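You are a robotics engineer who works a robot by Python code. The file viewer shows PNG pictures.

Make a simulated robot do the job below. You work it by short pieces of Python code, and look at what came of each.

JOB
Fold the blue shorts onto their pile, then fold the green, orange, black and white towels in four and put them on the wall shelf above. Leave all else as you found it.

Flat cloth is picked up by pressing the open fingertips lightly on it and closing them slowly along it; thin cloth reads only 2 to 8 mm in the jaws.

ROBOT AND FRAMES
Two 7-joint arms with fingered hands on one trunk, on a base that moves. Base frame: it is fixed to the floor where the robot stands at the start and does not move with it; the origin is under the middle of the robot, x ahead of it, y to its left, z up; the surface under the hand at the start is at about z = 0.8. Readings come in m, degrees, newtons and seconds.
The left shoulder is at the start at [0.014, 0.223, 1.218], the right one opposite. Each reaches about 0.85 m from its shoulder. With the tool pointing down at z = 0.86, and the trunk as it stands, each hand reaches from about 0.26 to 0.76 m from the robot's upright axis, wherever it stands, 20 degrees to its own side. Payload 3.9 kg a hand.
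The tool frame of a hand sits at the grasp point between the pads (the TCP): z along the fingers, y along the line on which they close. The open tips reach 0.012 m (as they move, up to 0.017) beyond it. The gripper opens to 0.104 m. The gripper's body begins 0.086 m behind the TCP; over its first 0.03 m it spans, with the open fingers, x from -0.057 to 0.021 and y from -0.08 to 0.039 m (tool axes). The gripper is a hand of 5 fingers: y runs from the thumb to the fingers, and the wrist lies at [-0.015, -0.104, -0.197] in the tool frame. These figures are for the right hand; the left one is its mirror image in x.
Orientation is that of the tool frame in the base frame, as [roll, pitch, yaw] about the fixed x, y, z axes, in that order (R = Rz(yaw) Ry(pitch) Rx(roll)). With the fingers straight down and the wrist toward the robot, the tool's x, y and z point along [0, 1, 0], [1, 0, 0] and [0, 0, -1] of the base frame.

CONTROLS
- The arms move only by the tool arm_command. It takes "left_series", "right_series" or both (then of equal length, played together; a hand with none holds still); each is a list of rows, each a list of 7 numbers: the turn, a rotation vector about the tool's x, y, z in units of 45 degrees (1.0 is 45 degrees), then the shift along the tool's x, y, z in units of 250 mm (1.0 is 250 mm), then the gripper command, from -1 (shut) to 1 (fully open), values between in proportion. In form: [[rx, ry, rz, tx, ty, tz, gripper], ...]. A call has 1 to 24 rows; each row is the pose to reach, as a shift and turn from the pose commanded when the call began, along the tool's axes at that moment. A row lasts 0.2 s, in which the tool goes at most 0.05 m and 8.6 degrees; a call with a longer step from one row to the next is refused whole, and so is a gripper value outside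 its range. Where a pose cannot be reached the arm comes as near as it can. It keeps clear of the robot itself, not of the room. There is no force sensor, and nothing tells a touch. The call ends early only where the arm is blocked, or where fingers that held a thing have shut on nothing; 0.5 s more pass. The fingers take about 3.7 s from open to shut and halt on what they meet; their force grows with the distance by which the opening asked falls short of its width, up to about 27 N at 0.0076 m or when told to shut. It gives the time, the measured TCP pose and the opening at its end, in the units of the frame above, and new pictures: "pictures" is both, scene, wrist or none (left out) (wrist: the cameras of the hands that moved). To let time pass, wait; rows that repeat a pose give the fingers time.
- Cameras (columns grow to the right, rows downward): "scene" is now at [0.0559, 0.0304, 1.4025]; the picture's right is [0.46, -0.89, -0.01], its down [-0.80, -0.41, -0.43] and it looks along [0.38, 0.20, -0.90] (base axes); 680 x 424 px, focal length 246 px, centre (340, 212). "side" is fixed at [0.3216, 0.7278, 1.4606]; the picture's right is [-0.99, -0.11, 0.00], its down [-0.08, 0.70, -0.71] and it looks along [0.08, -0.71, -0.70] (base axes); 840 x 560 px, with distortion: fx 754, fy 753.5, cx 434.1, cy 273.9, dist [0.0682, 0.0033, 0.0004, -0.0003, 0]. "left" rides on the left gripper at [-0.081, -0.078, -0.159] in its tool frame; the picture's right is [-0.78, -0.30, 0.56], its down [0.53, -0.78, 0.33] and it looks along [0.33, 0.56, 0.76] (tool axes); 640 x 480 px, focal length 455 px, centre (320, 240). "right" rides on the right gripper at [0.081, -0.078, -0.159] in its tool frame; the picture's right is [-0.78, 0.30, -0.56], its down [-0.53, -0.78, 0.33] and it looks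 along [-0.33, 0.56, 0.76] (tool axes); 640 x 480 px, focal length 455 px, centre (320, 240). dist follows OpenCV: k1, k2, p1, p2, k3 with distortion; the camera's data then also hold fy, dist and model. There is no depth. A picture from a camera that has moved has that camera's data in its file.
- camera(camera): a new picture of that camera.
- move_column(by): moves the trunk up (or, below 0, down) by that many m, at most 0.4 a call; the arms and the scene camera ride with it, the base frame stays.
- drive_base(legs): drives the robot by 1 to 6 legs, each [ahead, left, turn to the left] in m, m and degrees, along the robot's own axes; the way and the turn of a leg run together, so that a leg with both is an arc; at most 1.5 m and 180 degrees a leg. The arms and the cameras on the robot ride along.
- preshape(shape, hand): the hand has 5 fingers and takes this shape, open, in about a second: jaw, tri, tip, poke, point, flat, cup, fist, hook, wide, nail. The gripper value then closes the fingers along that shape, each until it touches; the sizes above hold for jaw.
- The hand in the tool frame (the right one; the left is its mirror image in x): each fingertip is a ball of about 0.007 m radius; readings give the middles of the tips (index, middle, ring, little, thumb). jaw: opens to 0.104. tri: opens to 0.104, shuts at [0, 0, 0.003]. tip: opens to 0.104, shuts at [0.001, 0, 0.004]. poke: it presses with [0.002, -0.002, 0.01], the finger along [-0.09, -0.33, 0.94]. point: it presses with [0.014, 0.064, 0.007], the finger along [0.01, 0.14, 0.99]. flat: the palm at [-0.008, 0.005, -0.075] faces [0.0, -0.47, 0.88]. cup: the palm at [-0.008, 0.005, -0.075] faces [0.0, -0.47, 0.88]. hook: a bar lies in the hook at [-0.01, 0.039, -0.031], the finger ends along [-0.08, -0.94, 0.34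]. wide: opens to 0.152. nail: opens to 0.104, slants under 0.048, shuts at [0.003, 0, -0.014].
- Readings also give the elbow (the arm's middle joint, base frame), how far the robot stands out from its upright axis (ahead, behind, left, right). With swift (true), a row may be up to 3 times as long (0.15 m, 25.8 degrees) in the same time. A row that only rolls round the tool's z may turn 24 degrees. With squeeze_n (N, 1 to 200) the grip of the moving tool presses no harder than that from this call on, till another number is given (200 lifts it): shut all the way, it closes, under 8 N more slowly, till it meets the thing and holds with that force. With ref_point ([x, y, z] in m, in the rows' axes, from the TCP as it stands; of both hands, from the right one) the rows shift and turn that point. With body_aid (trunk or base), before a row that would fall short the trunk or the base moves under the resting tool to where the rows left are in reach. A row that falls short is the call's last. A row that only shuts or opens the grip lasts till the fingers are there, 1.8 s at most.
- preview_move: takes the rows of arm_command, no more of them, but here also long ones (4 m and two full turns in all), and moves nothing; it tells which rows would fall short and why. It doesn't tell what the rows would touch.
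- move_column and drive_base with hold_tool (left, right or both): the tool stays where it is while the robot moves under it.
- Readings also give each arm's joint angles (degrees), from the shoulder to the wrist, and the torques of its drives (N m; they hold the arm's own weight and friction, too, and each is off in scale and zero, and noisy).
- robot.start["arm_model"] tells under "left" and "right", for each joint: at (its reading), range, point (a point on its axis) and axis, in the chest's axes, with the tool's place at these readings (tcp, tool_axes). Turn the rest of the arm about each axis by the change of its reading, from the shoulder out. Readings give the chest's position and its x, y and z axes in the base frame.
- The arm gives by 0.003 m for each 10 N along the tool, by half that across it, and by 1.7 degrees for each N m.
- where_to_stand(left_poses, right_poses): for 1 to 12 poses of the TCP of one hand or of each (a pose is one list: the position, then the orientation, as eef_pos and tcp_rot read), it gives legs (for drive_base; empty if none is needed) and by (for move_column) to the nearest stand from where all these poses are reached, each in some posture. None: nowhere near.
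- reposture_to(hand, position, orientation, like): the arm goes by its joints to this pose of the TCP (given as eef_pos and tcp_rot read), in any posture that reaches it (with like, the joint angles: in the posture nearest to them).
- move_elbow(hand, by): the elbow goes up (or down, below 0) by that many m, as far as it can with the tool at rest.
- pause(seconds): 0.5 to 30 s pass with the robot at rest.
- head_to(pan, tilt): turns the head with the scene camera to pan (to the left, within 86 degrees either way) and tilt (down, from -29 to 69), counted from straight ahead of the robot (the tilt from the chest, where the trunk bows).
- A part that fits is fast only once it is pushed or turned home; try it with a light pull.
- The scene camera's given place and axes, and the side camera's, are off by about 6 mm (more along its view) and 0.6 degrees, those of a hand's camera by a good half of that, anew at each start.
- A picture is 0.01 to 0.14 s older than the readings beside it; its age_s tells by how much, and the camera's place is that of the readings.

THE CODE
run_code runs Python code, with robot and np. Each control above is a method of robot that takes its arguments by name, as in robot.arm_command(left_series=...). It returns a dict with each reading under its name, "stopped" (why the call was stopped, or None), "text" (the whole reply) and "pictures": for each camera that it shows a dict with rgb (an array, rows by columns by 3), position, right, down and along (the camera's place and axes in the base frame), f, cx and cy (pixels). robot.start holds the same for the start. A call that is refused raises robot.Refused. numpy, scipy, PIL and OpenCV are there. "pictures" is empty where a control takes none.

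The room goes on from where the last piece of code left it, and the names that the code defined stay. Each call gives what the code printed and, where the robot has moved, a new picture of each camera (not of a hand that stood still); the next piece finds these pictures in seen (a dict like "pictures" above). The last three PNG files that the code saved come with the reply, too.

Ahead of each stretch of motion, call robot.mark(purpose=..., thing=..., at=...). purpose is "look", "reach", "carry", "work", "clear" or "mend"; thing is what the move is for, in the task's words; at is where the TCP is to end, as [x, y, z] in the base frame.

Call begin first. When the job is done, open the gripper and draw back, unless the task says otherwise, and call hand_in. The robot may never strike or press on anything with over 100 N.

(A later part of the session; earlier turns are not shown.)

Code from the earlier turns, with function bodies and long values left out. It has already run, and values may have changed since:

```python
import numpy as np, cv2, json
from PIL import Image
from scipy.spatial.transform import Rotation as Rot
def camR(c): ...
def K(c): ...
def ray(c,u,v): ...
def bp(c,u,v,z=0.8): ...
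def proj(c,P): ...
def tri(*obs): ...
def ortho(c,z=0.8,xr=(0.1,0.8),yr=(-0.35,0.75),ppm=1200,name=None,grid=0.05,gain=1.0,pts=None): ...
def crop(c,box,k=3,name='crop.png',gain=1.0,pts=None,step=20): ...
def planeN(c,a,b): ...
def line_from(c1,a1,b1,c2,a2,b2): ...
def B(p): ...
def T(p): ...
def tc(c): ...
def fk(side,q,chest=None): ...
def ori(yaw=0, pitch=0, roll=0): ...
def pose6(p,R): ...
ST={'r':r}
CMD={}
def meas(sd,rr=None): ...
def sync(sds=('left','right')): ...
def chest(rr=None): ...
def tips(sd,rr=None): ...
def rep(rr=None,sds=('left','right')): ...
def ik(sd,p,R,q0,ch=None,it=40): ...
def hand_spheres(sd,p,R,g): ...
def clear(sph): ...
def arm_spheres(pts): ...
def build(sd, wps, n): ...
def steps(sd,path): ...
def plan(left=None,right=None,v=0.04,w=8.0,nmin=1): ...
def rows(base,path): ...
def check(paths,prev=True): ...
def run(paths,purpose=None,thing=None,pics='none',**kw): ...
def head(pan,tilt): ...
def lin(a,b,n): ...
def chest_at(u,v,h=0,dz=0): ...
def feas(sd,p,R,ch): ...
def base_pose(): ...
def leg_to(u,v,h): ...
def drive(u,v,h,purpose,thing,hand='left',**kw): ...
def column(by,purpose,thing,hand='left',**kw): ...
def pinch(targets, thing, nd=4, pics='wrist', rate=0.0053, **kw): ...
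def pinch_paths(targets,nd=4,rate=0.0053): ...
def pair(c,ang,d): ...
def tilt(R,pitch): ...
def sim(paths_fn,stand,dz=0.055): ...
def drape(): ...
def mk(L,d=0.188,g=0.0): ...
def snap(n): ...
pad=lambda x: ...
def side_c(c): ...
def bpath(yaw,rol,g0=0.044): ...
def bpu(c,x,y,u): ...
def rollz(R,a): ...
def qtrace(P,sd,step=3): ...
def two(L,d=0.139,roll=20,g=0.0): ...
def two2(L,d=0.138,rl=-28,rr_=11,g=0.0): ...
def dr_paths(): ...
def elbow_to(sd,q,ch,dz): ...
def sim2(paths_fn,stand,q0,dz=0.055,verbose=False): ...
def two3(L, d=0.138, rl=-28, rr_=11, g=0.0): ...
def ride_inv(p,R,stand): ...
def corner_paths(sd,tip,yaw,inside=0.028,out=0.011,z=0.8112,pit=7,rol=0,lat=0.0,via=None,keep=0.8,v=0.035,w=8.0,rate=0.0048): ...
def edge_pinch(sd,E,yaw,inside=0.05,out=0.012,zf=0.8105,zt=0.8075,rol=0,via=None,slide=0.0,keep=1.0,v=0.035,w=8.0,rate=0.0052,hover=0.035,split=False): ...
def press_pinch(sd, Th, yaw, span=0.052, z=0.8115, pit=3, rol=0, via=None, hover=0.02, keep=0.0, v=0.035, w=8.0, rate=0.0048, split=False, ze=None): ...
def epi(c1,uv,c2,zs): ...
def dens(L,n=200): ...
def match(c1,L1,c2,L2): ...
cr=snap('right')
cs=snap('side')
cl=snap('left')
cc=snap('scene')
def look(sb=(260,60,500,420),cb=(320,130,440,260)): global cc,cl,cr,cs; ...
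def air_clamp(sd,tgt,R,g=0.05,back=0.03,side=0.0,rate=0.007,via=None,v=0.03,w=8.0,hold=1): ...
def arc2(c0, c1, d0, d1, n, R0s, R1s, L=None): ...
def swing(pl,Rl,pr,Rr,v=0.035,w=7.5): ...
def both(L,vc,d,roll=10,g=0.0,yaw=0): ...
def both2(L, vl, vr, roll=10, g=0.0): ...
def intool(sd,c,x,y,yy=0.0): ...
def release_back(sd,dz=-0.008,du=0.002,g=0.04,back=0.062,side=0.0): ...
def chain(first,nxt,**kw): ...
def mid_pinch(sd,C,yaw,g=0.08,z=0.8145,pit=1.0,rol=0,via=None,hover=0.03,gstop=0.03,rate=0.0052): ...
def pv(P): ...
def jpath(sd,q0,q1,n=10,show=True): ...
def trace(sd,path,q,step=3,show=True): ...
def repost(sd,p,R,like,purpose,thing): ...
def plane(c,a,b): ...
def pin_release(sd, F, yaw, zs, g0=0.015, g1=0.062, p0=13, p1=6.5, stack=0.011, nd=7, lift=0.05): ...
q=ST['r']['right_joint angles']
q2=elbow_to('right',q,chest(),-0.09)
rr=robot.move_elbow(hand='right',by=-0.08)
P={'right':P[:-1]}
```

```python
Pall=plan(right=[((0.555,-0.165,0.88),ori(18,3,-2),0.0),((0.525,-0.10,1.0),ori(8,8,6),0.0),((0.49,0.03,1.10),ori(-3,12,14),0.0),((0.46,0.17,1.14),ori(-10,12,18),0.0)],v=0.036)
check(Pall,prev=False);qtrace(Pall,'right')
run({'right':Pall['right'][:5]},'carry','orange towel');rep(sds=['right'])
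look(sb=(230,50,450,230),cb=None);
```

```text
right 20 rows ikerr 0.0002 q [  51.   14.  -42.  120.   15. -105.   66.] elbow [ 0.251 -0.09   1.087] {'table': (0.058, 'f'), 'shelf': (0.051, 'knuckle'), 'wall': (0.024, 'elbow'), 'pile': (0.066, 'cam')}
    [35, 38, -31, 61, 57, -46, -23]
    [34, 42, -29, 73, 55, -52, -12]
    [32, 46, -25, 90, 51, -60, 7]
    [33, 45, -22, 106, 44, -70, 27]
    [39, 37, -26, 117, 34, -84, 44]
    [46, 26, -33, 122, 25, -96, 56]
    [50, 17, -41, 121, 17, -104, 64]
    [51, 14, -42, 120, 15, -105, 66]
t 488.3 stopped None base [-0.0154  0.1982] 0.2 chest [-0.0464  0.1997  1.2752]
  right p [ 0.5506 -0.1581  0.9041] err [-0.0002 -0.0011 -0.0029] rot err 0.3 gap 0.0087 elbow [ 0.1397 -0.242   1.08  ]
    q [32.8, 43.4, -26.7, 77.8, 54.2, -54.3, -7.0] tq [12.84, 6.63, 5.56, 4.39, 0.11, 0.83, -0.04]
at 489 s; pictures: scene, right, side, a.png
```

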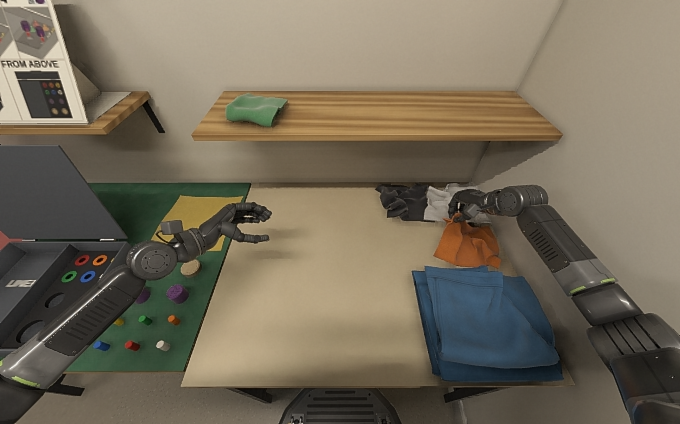

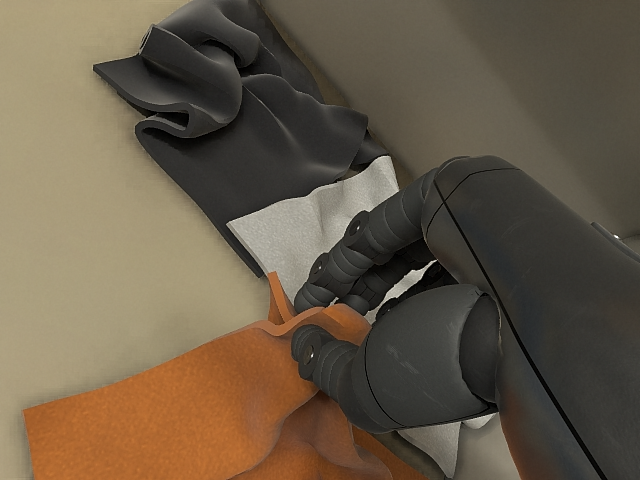

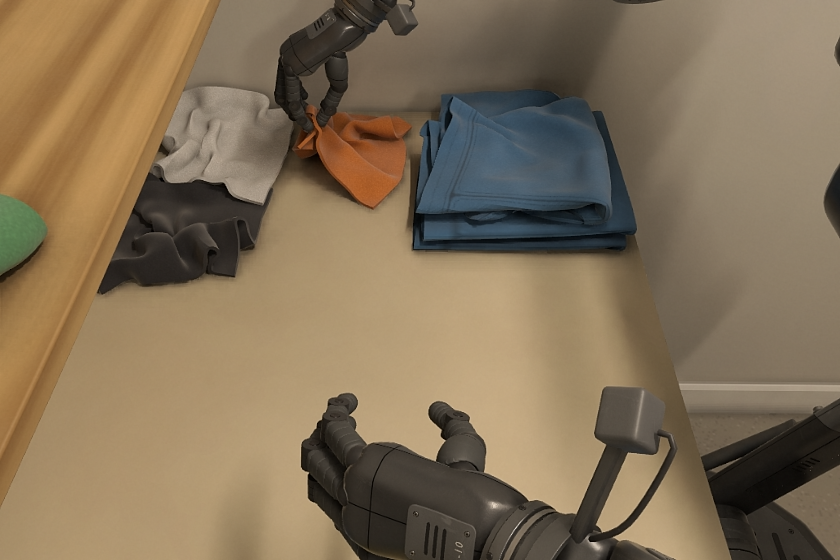

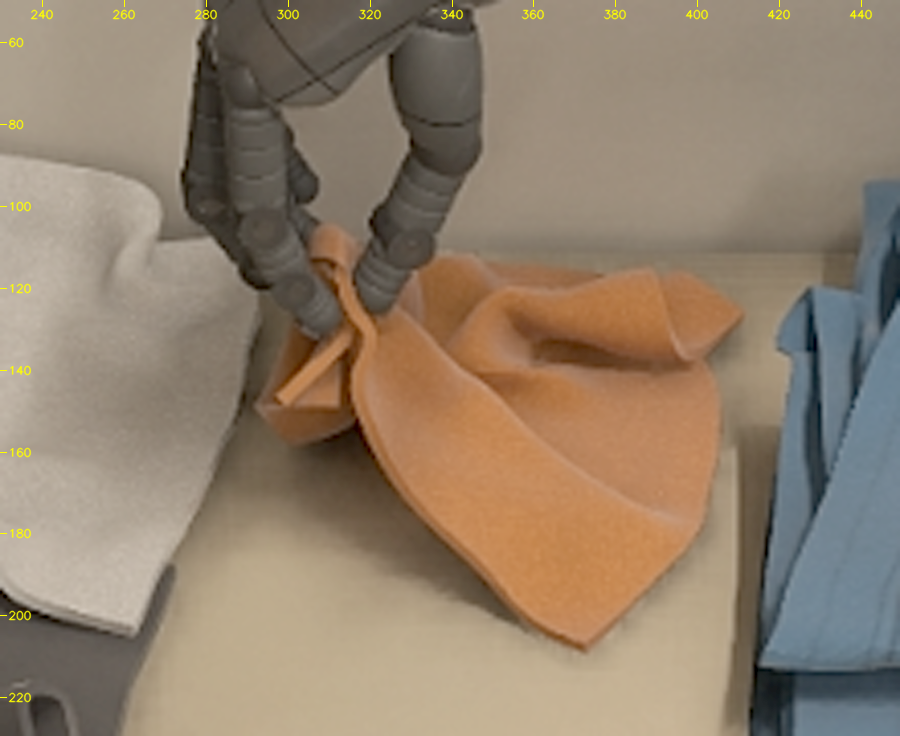

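```python
P=plan(right=[((0.53,-0.09,1.0),ori(8,8,5),0.0),((0.495,0.04,1.10),ori(-2,13,13),0.0),((0.465,0.17,1.135),ori(-8,16,18),0.0)],v=0.036)
check(P,prev=False)
run(P,'carry','orange towel');robot.pause(seconds=0.8);rep(sds=['right'])
look(sb=(260,60,500,420),cb=(290,130,430,290));Image.fromarray(cl['rgb']).save('b.png')
```

```text
right 16 rows ikerr 0.0000 q [  48.   14.  -42.  122.   11. -101.   62.] elbow [ 0.24  -0.092  1.072] {'shelf': (0.046, 'knuckle'), 'wall': (0.03, 'elbow')}
t 492.5 stopped None base [-0.0154  0.1982] 0.2 chest [-0.0466  0.201   1.2753]
  right p [0.4653 0.169  1.1344] err [ 0.0003 -0.001  -0.0006] rot err 0.5 gap 0.0084 elbow [ 0.238  -0.0914  1.069 ]
    q [47.2, 14.3, -40.7, 122.0, 11.6, -100.7, 61.5] tq [12.55, -0.53, 4.36, 3.34, -0.7, 0.86, -0.08]
at 494 s; pictures: scene, right, side, a.png, c.png, b.png
```

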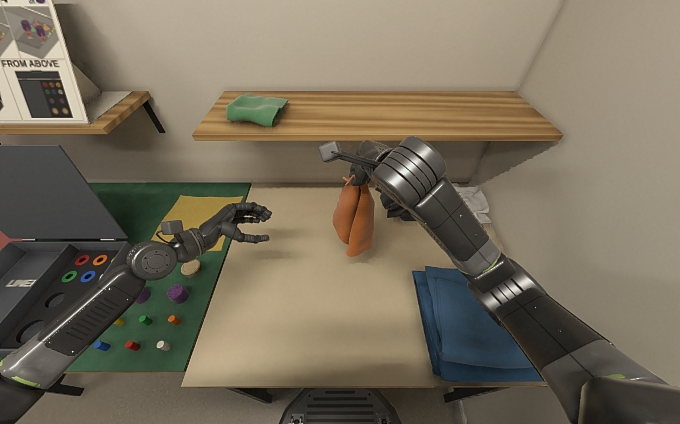

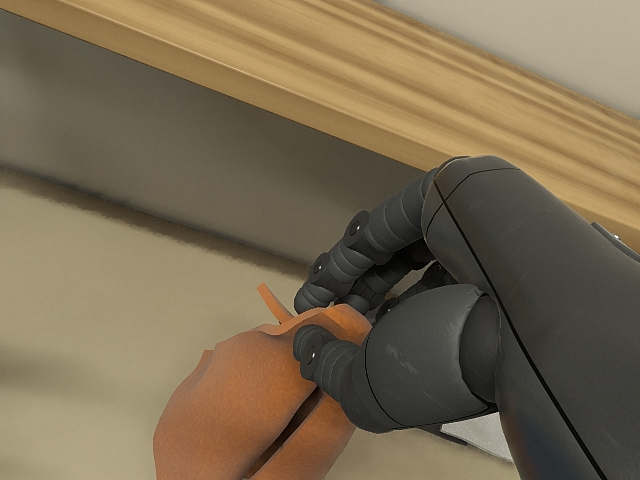

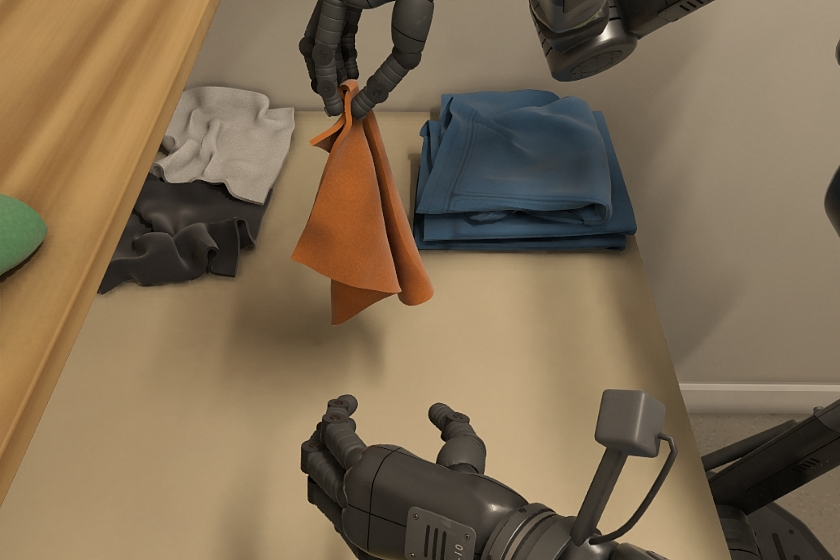

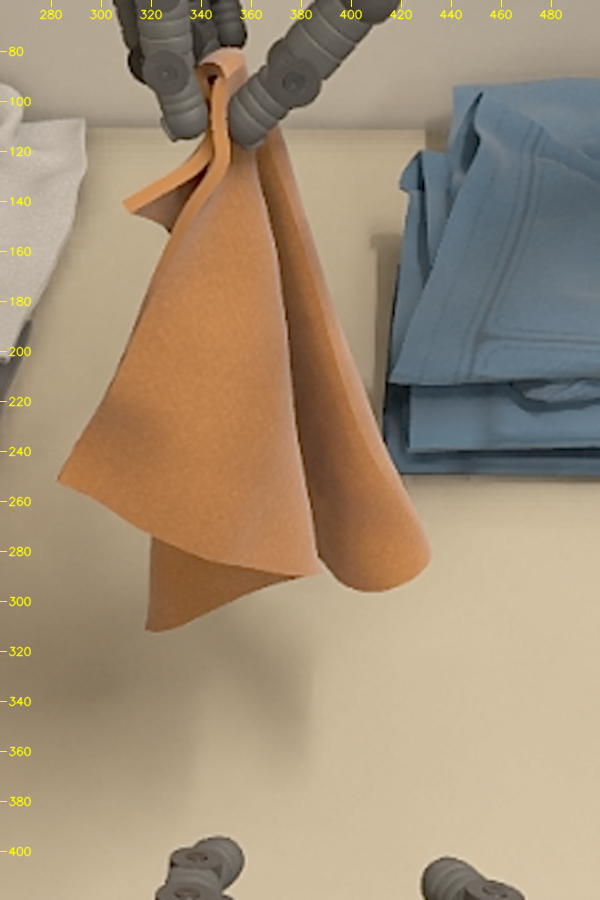

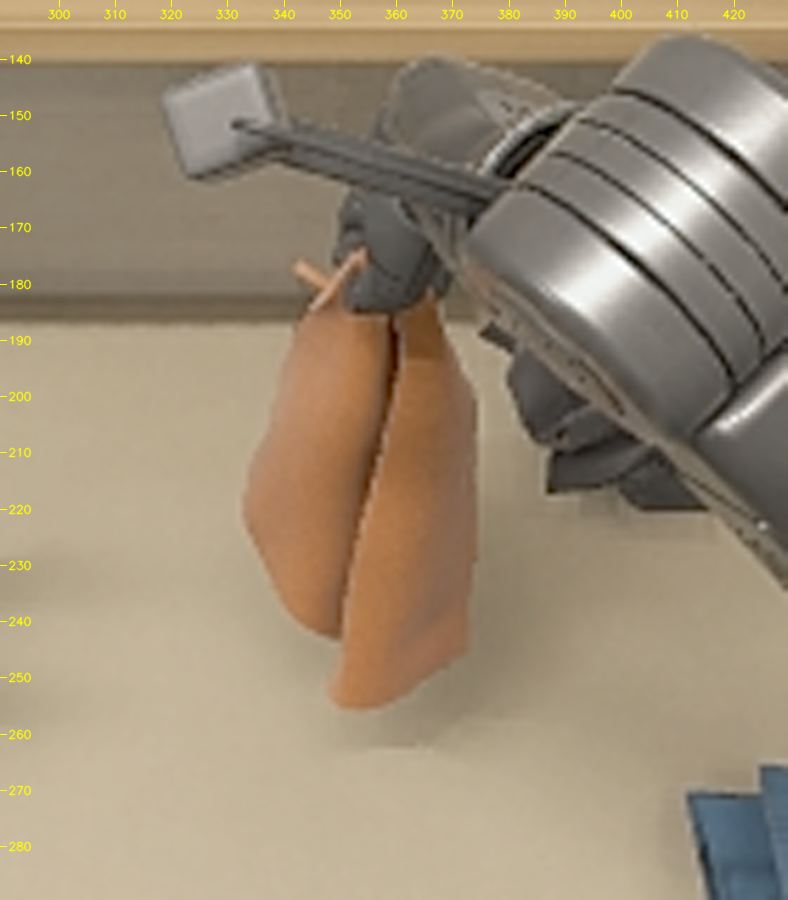

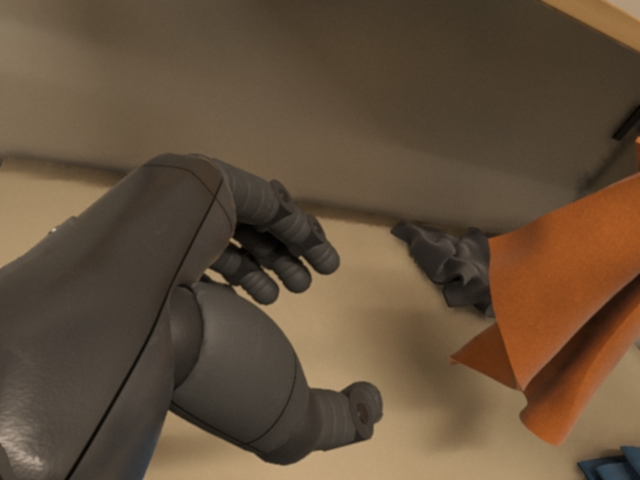

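```python
look(None,None);crop(cs,(260,200,440,340),5,'a.png',gain=1.4,step=10);crop(cl,(430,130,640,460),2.7,'b.png',gain=1.4);
```

```text
at 496 s; pictures: a.png, b.png
```

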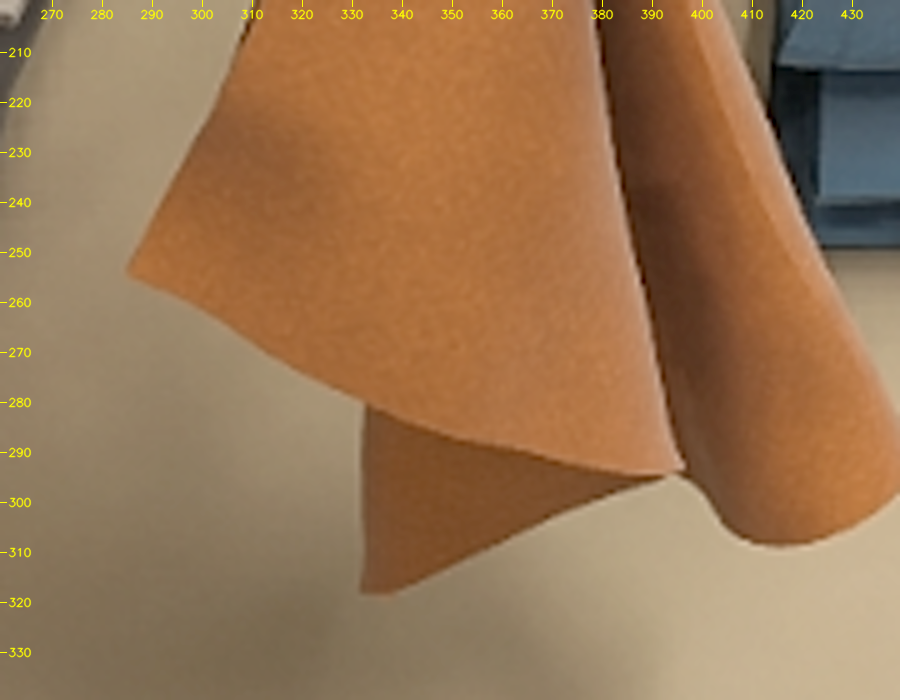

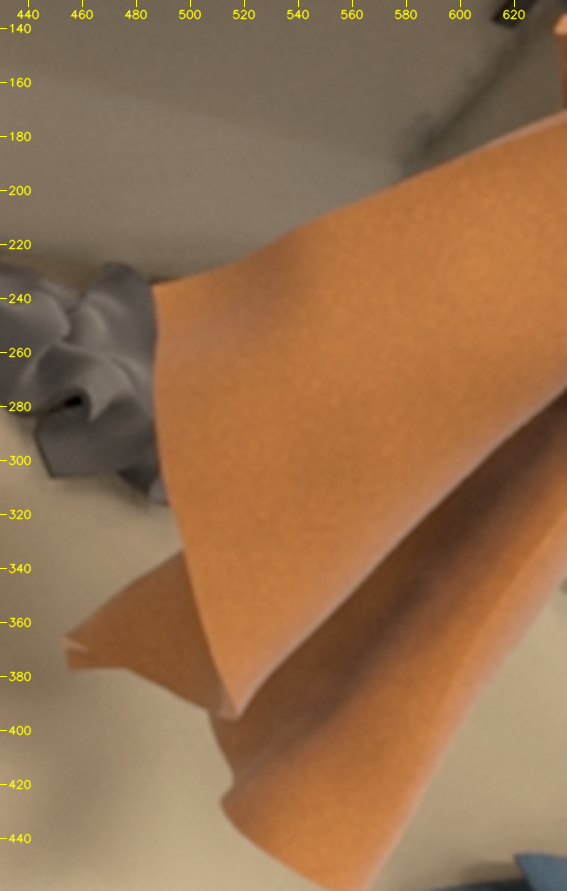

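```python
O4=tri((cs,285,254.5),(cl,486,236));print(O4);O4=O4[0]
print('low');E=match(cs,[(300,261),(320,274),(345,286),(375,292)],cl,[(486,236),(487,270),(490,300),(497,335),(507,370),(516,393)])
print('up');E2=match(cs,[(294,238),(304,218)],cl,[(486,236),(510,229),(540,213),(580,197),(638,170)])
for yaw in (70,80):
    pr=np.array([0.44,0.17,1.135]);Rz=Rot.from_euler('z',yaw+8,degrees=True).as_matrix()
    On=pr+Rz@(O4-CMD['right'][0]);print(On,Rz@(E[1]-O4)/np.linalg.norm(E[1]-O4))
    P=plan(right=[(pr,ori(yaw,16,18),0.0)],v=0.035,w=7);check(P,prev=False)
```

```text
(array([0.5306, 0.2005, 1.0061]), [0.0005, 0.0005])
low
(300, 261) (array([0.5159, 0.2131, 1.0095]), [0.0, 0.0])
(320, 274) (array([0.4986, 0.2193, 1.0008]), [0.0009, 0.0009])
(345, 286) (array([0.4725, 0.2567, 1.0236]), [0.0006, 0.0006])
(375, 292) (array([0.4534, 0.2136, 0.9708]), [0.0, 0.0])
up
(294, 238) (array([0.5214, 0.1966, 1.0216]), [0.0003, 0.0003])
(304, 218) (array([0.5099, 0.1979, 1.0451]), [0.0001, 0.0001])
[0.4238 0.2405 1.0061] [-0.668  -0.7306 -0.1414]
right 14 rows ikerr 0.0000 q [ 54.  22. -30.  92.  88. -86. -17.] elbow [ 0.252 -0.135  1.11 ] {}
[0.4118 0.2366 1.0061] [-0.5309 -0.8355 -0.1414]
right 16 rows ikerr 0.0000 q [ 58.  19. -32.  84.  94. -91. -27.] elbow [ 0.265 -0.121  1.123] {'shelf': (0.076, 'knuckle')}
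at 496 s; pictures: none, as the robot has not moved
```

```python
pr=np.array([0.445,0.16,1.135]);Rz=Rot.from_euler('z',86,degrees=True).as_matrix()
On=pr+Rz@(O4-CMD['right'][0]);din=Rz@np.array([-0.87,0.38,-0.31]);dup=Rz@np.array([-0.47,-0.06,0.88])
tgt=On+0.024*din+0.022*dup;Rl=ori(-5,0,-64);pre=tgt-Rl[:,2]*0.08;print(On,tgt,pre)
P=plan(right=[(pr,ori(78,16,18),0.0)],left=[(pre,Rl,0.05)],v=0.035,w=6.5);check(P,prev=False);qtrace(P,'left',5)
run(P,'reach','orange towel',main='left');robot.pause(seconds=1.0);rep()
look(sb=(300,160,500,380),cb=(290,160,400,270));Image.fromarray(cl['rgb']).save('b.png')
```

```text
[0.4192 0.2276 1.0061] [0.4092 0.197  1.018 ] [0.4155 0.2686 1.0531]
left 17 rows ikerr 0.0001 q [ 20.  42. -28. 116.  71. -41.  51.] elbow [0.093 0.636 1.047] {}
right 17 rows ikerr 0.0000 q [ 57.  20. -31.  84.  93. -91. -26.] elbow [ 0.262 -0.128  1.122] {'shelf': (0.072, 'knuckle')}
hand-hand (np.float64(0.14500109506876868), 'f', 'f')
    [5, 53, -18, 113, 84, -26, 32]
    [9, 50, -21, 114, 78, -30, 40]
    [15, 46, -25, 116, 73, -36, 46]
    [19, 43, -28, 116, 71, -40, 51]
    [20, 42, -28, 116, 71, -41, 51]
t 500.2 stopped None base [-0.0154  0.1982] 0.2 chest [-0.0456  0.2003  1.2748]
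  left p [0.414  0.2676 1.053 ] err [-0.0015 -0.001  -0.0001] rot err 0.3 gap 0.0494 elbow [0.0918 0.6356 1.0461]
    q [19.3, 42.2, -28.1, 116.8, 69.8, -41.1, 51.9] tq [13.17, 7.78, 6.19, 5.77, 0.22, 1.63, -0.03]
  right p [0.4461 0.1595 1.1338] err [ 0.0011 -0.0005 -0.0012] rot err 0.4 gap 0.0076 elbow [ 0.2617 -0.1294  1.121 ]
    q [56.9, 20.6, -30.5, 84.2, 93.7, -90.7, -26.0] tq [16.21, 0.31, 4.76, 3.44, 0.8, 0.57, -0.08]
at 502 s; pictures: scene, right, left, side, a.png, c.png, b.png
```

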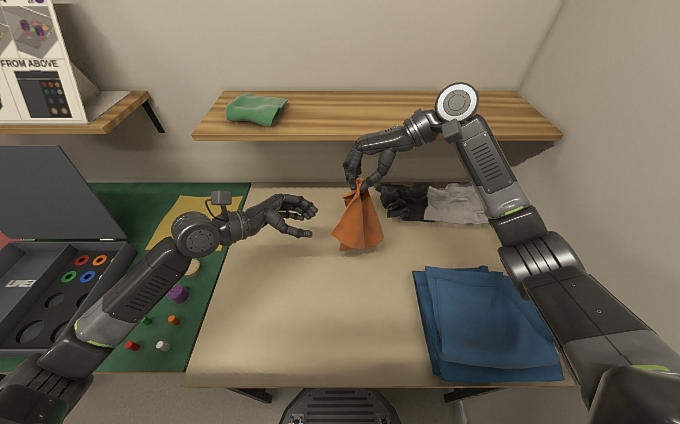

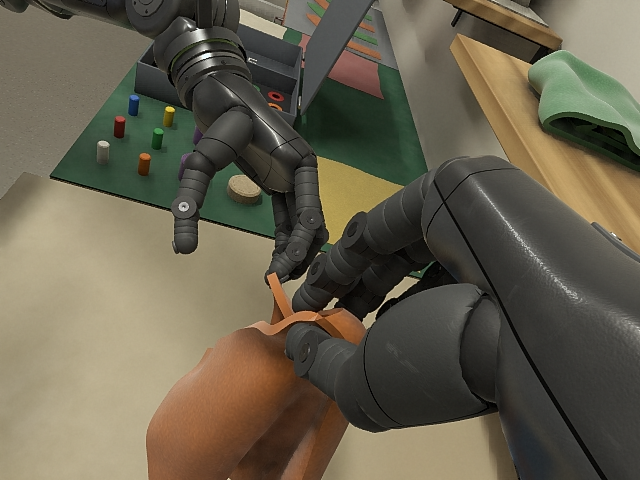

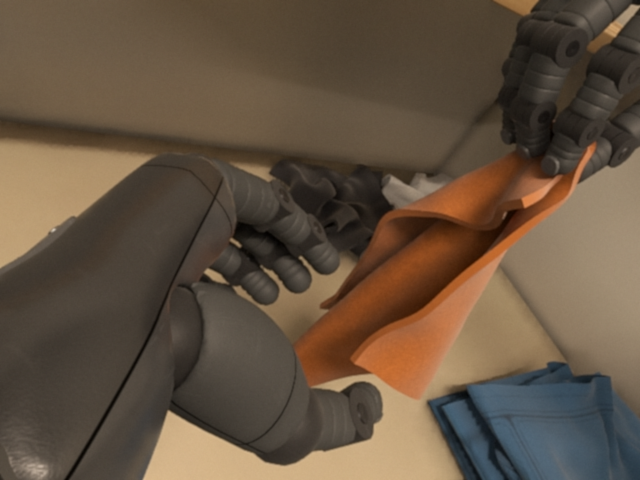

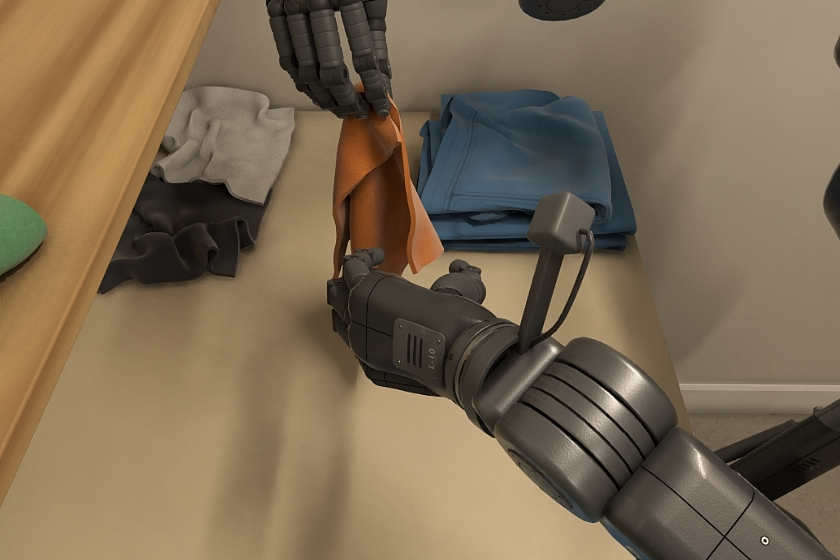

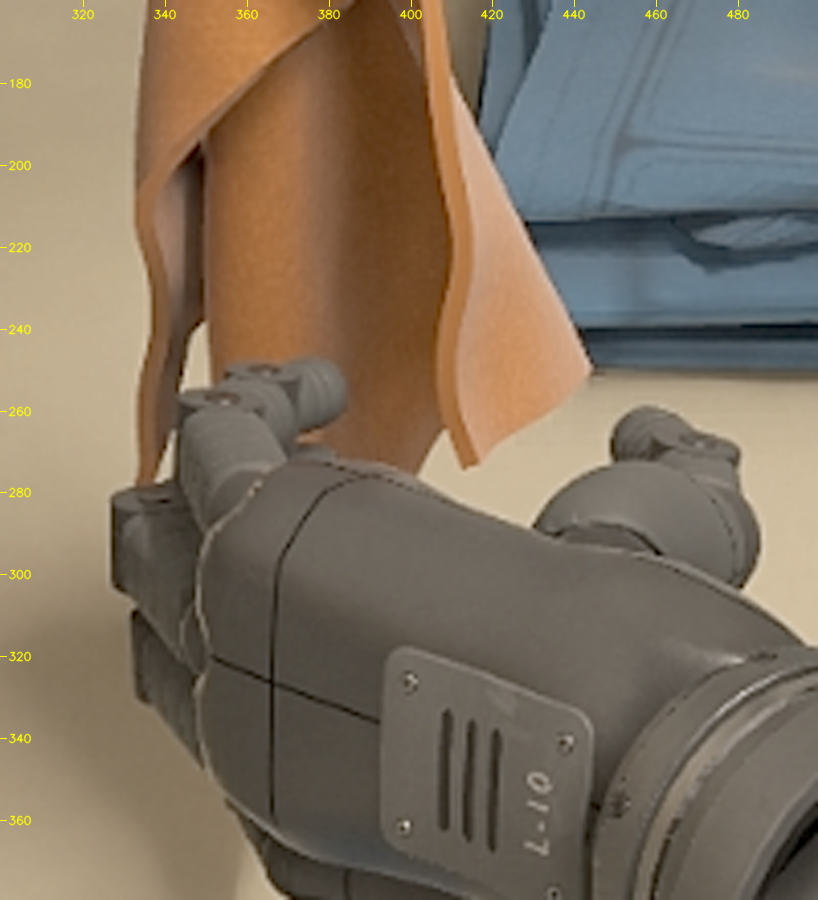

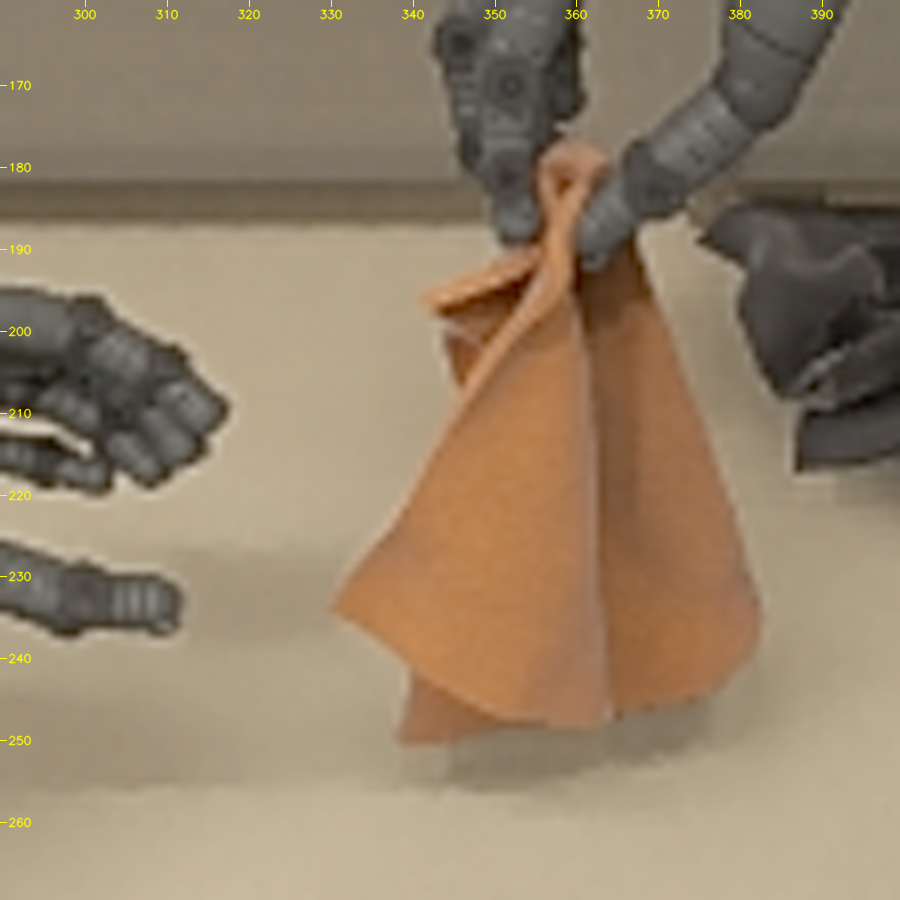

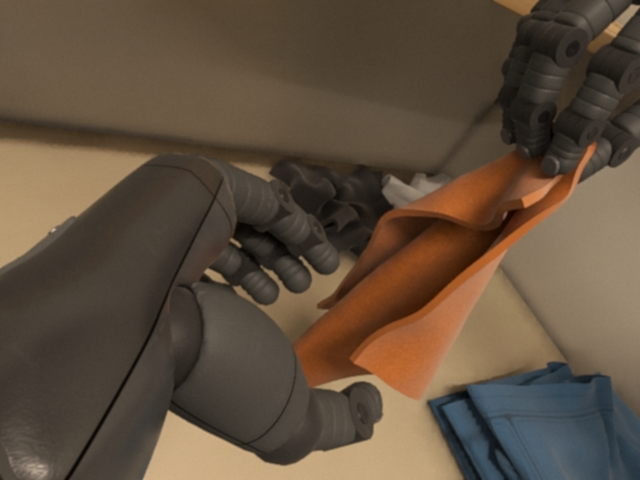

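```python
O4,e=tri((cl,352,361),(cs,414,273),(cc,330.5,233.5));print(O4,e)
Eu=match(cc,[(338,223.5),(346,208)],cl,[(352,361),(370,338),(395,324),(420,315),(450,287),(490,258),(530,222)])
El=match(cc,[(340,241),(350,247)],cl,[(352,361),(380,380),(417,399)])
def unit(x): x=np.array(x,float);return x/np.linalg.norm(x)
dup=unit(Eu[0]-O4);din=unit(El[0]-O4);print(dup,din,dup@din)
tgt=O4+0.025*din+0.023*dup;print(tgt)
```

```text
[0.4159 0.2231 1.0043] [0.002, 0.0017, 0.0006]
(338, 223.5) (array([0.4164, 0.2054, 1.0422]), [0.0, 0.0])
(346, 208) (array([0.4194, 0.1879, 1.0914]), [0.0001, 0.0001])
(340, 241) (array([0.397 , 0.2007, 1.0006]), [0.0, 0.0])
(350, 247) (array([0.3883, 0.1767, 0.9894]), [0.0006, 0.0006])
[ 0.012  -0.4231  0.906 ] [-0.6398 -0.7583 -0.1253] 0.19971459338595052
[0.4002 0.1944 1.022 ]
at 502 s; pictures: none, as the robot has not moved
```

```python
tgt=np.array([0.404,0.197,1.019]);Rl=ori(-10,0,-66)
P={'left':air_clamp('left',tgt,Rl,g=0.046,back=0.035,side=0.004)};check(P,prev=False)
run(P,'reach','orange towel',squeeze_n=12);rep(sds=['left'])
look(sb=None,cb=(290,160,400,270));Image.fromarray(cl['rgb']).save('b.png')
```

```text
left 11 rows ikerr 0.0000 q [ 21.  33. -36. 111.  67. -39.  47.] elbow [0.108 0.589 1.017] {}
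t 506.1 stopped None base [-0.0154  0.1982] 0.2 chest [-0.0456  0.1999  1.2748]
  left p [0.403  0.1957 1.019 ] err [-0.001  -0.0013  0.    ] rot err 0.1 gap 0.0088 elbow [0.1064 0.5886 1.016 ]
    q [20.5, 32.4, -35.6, 111.5, 66.3, -39.4, 47.9] tq [14.38, 4.03, 5.0, 6.68, 0.34, 1.41, -0.03]
at 506 s; pictures: scene, left, side, c.png, b.png
```

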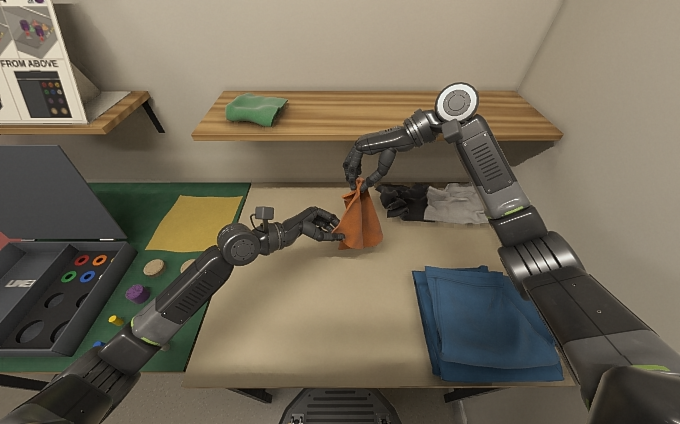

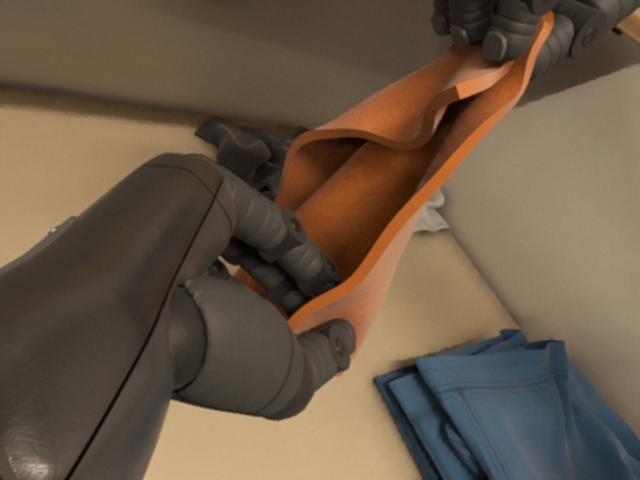

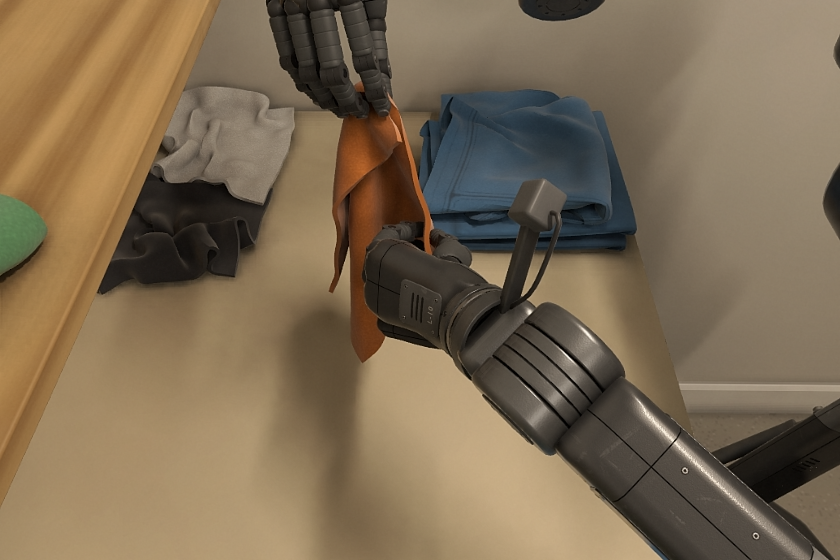

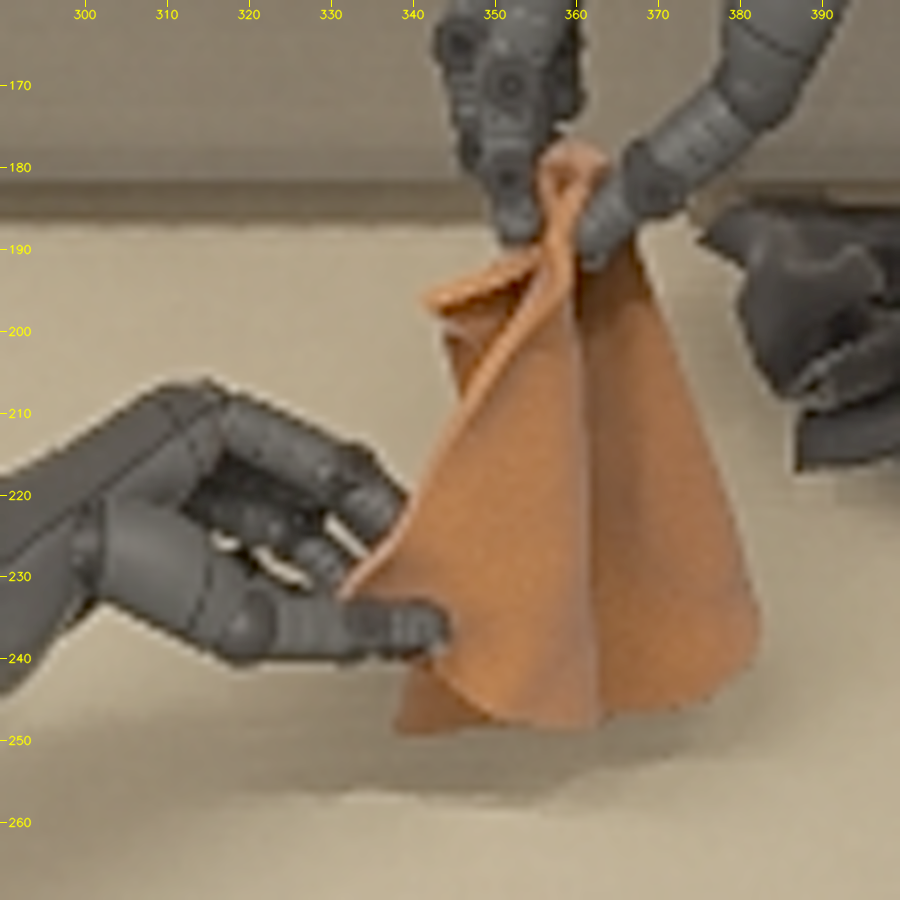

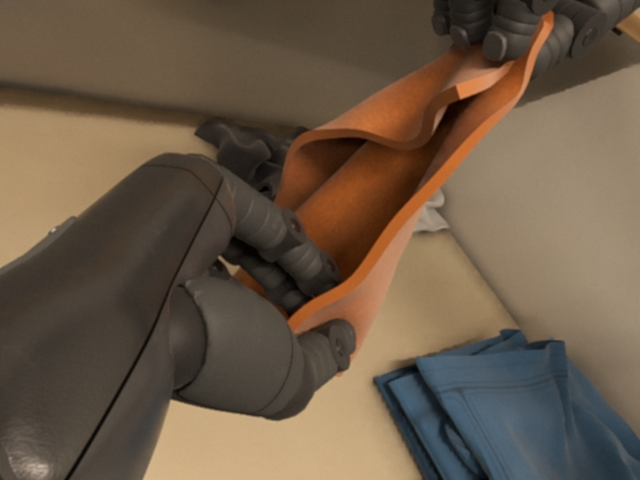

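```python
def handover(dist,pl=(0.46,0.275,1.165),Rl=None,Rr=None,pre=(0.445,0.115,1.0)):
    Rl=ori(-85,0,28) if Rl is None else Rl;Rr=ori(15,5,65) if Rr is None else Rr
    pl=np.array(pl);pr=pl+unit([-0.05,-0.58,-0.81])*dist
    P=swing(pl,Rl,pr,Rr)
    p,R,_=P['right'][-1]
    a=lin((p,R,0.006),(p+[0,-0.006,-0.002],R,0.04),5)
    sv=CMD['right'];CMD['right']=a[-1];b=plan(right=[(pre,ori(20,0,68),0.042)],v=0.03)['right'];CMD['right']=sv
    return P,{'right':a+b}
P,P2=handover(0.124);check(P,prev=True);qtrace(P,'left',4);qtrace(P,'right',4)
```

```text
left 19 rows ikerr 0.0003 q [ 70.  37. -50. 111.  73. -77. -29.] elbow [0.253 0.605 1.193] {}
right 19 rows ikerr 0.0003 q [ 26.  20. -23. 102.  73. -55.  31.] elbow [ 0.146 -0.128  1.004] {'shelf': (0.05, 'knuckle'), 'pile': (0.054, 'elbow')}
hand-hand (np.float64(0.11363427370655695), 'f', 'f')
preview: every row is in reach
left fingertips at the last pose, as now bent (base frame): [[0.423, 0.316, 1.16], [0.437, 0.316, 1.168], [0.449, 0.324, 1.178], [0.457, 0.323, 1.196], [0.423, 0.33, 1.164]]
right fingertips at the last pose, as now bent (base frame): [[0.435, 0.264, 1.069], [0.439, 0.256, 1.053], [0.439, 0.247, 1.038], [0.448, 0.231, 1.031], [0.421, 0.254, 1.065]]
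    [22, 34, -36, 111, 69, -40, 44]
    [31, 40, -38, 112, 77, -47, 27]
    [44, 43, -40, 112, 80, -59, 8]
    [58, 41, -44, 112, 79, -69, -10]
    [67, 38, -48, 111, 75, -76, -24]
    [70, 37, -50, 111, 73, -77, -29]
    [56, 21, -30, 84, 94, -90, -25]
    [52, 23, -27, 85, 94, -85, -17]
    [44, 24, -23, 88, 92, -77, -6]
    [35, 23, -22, 94, 87, -67, 9]
    [28, 21, -22, 100, 78, -58, 24]
    [26, 20, -23, 102, 73, -55, 31]
at 506 s; pictures: scene, side
```

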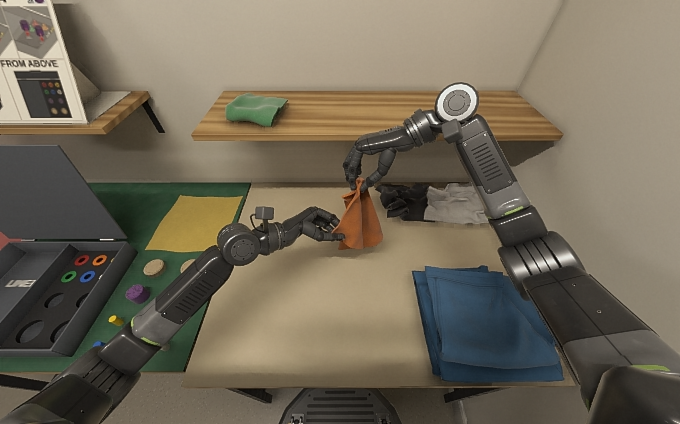

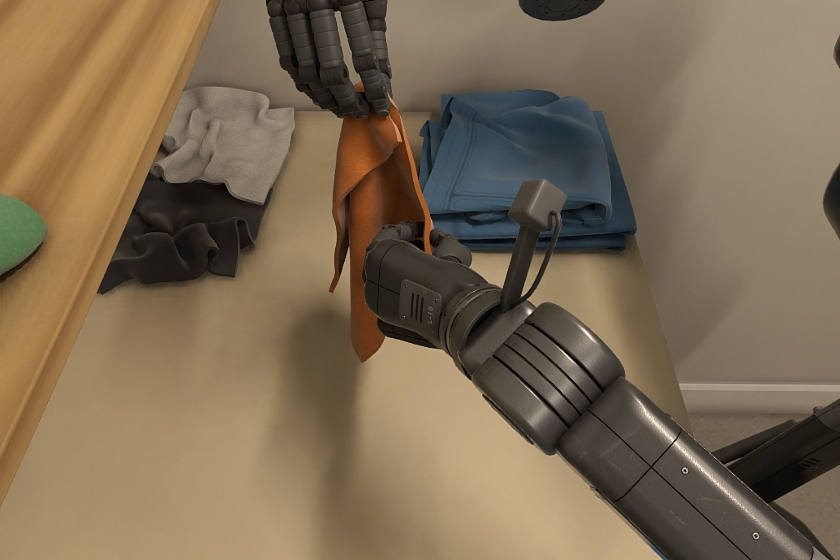

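```python
run(P,'work','orange towel');run(P2,'clear','orange towel');robot.pause(seconds=1.2);rep()
look(sb=(250,80,500,480),cb=(270,130,420,290));Image.fromarray(cr['rgb']).save('b.png')
```

```text
t 513.5 stopped None base [-0.0154  0.1982] 0.2 chest [-0.0456  0.1995  1.2748]
  left p [0.4589 0.2731 1.1648] err [-0.0011 -0.0019 -0.0002] rot err 0.1 gap 0.0042 elbow [0.2531 0.6036 1.192 ]
    q [69.6, 36.1, -49.8, 111.9, 72.6, -77.4, -28.4] tq [20.39, 1.22, 6.99, 1.11, -0.24, 1.31, 0.07]
  right p [0.4455 0.1141 0.9987] err [ 0.0005 -0.0009 -0.0013] rot err 0.3 gap 0.042 elbow [ 0.1197 -0.1641  1.007 ]
    q [21.6, 26.4, -16.3, 89.2, 93.9, -63.4, 11.2] tq [11.29, 2.93, 3.66, 6.06, 0.78, 0.57, -0.06]
at 515 s; pictures: scene, right, left, side, a.png, c.png, b.png
```

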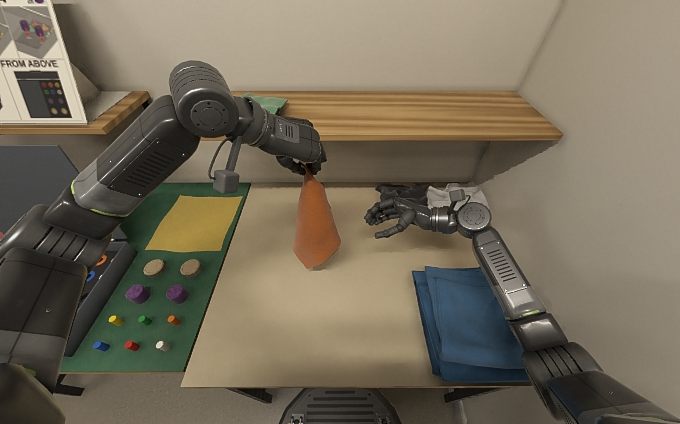

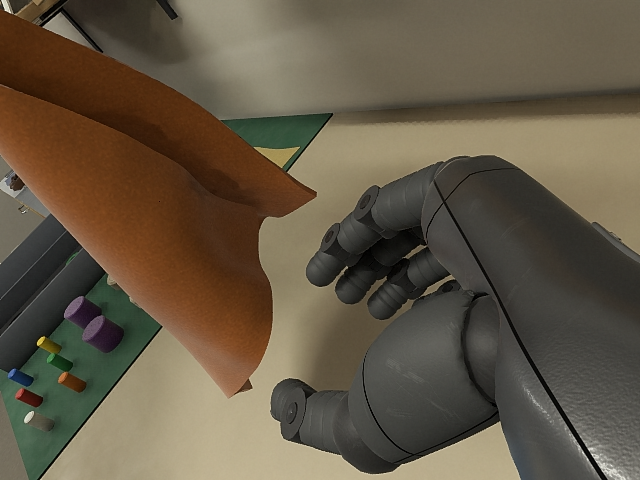

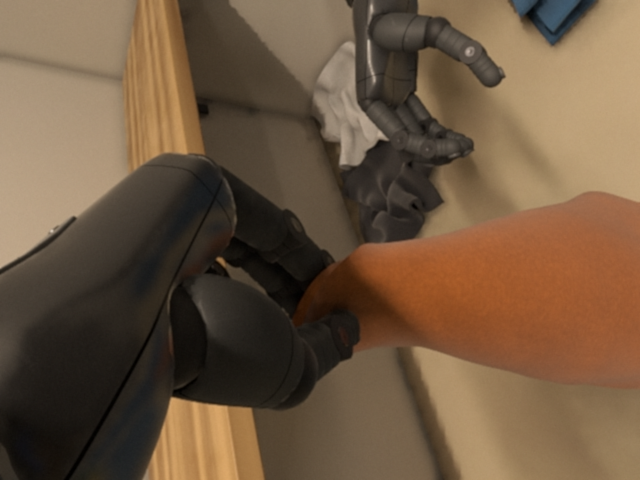

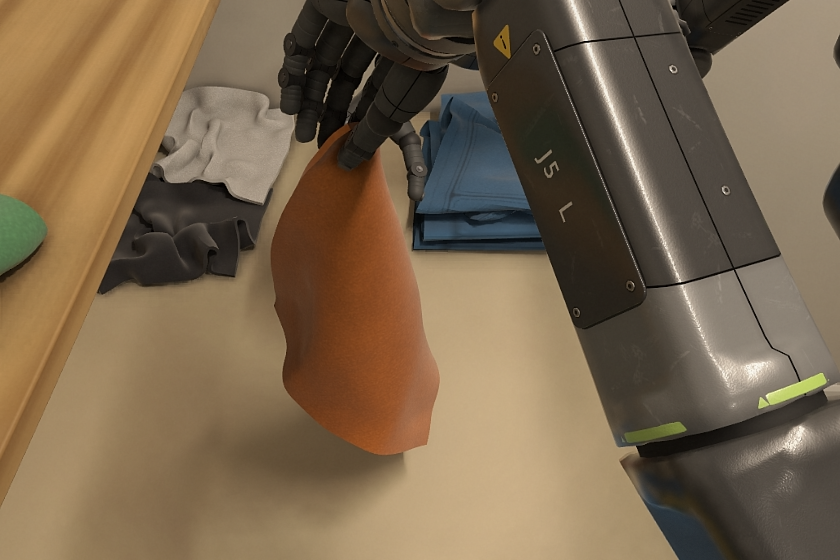

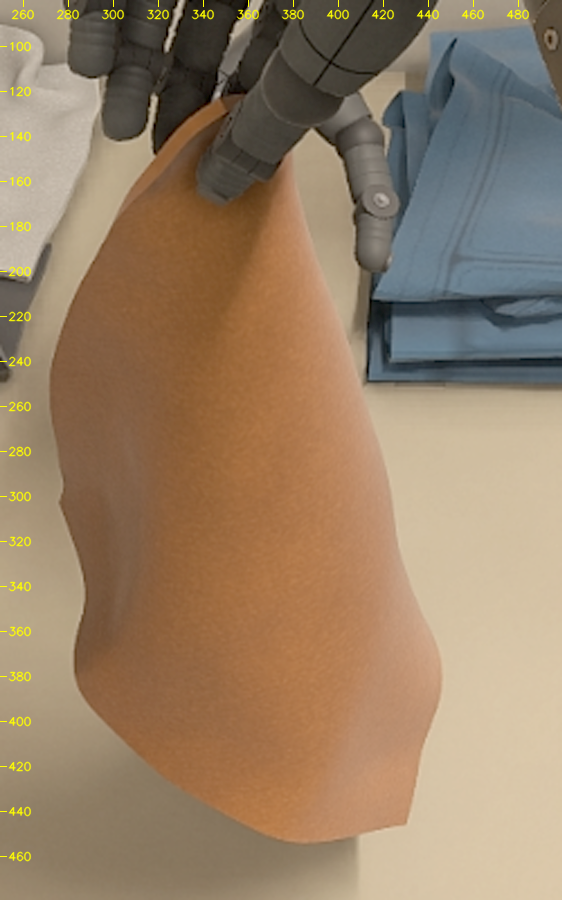

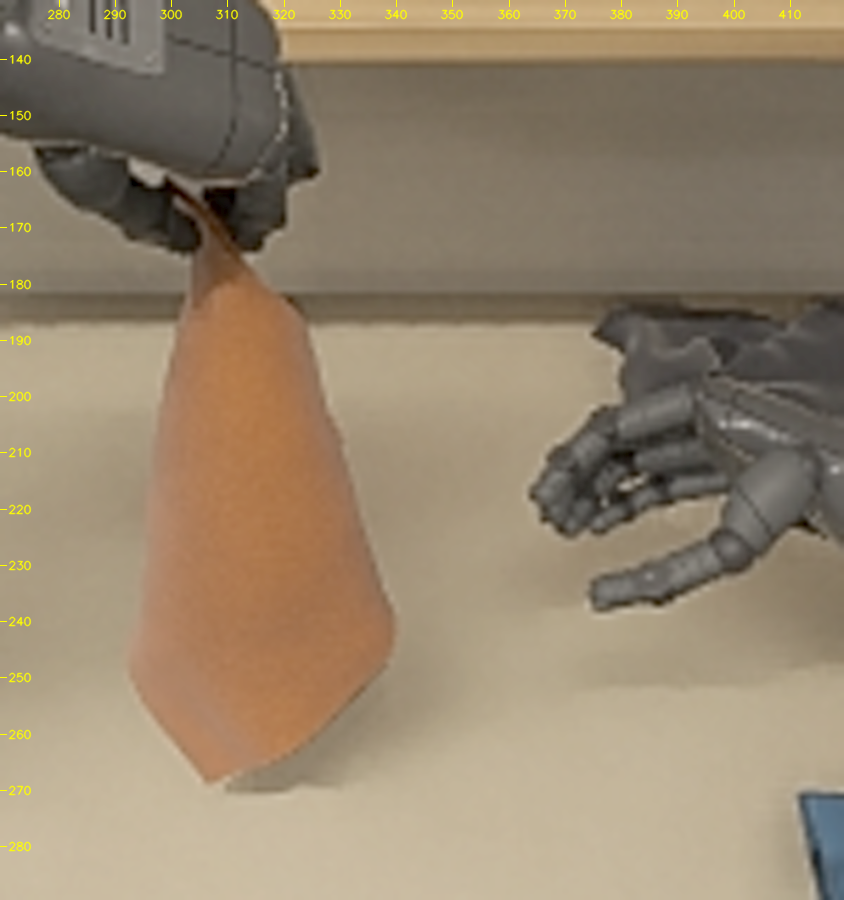

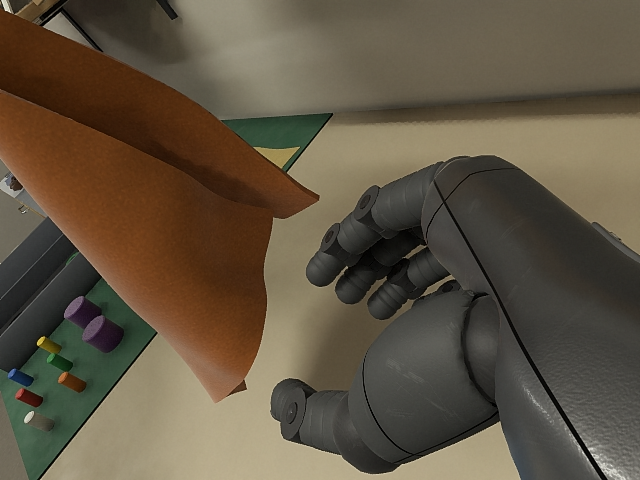

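```python
P=plan(left=[((0.46,0.275,1.165),ori(-88,22,48),0.0)],v=0.03,w=6);check(P,prev=False)
run(P,'carry','orange towel');robot.pause(seconds=1.0)
look(sb=(250,80,500,480),cb=(270,130,420,290));Image.fromarray(cr['rgb']).save('b.png')
```

```text
left 6 rows ikerr 0.0000 q [ 46.  47. -40. 125.  57. -44. -30.] elbow [0.174 0.651 1.125] {}
at 518 s; pictures: scene, left, side, a.png, c.png, b.png
```

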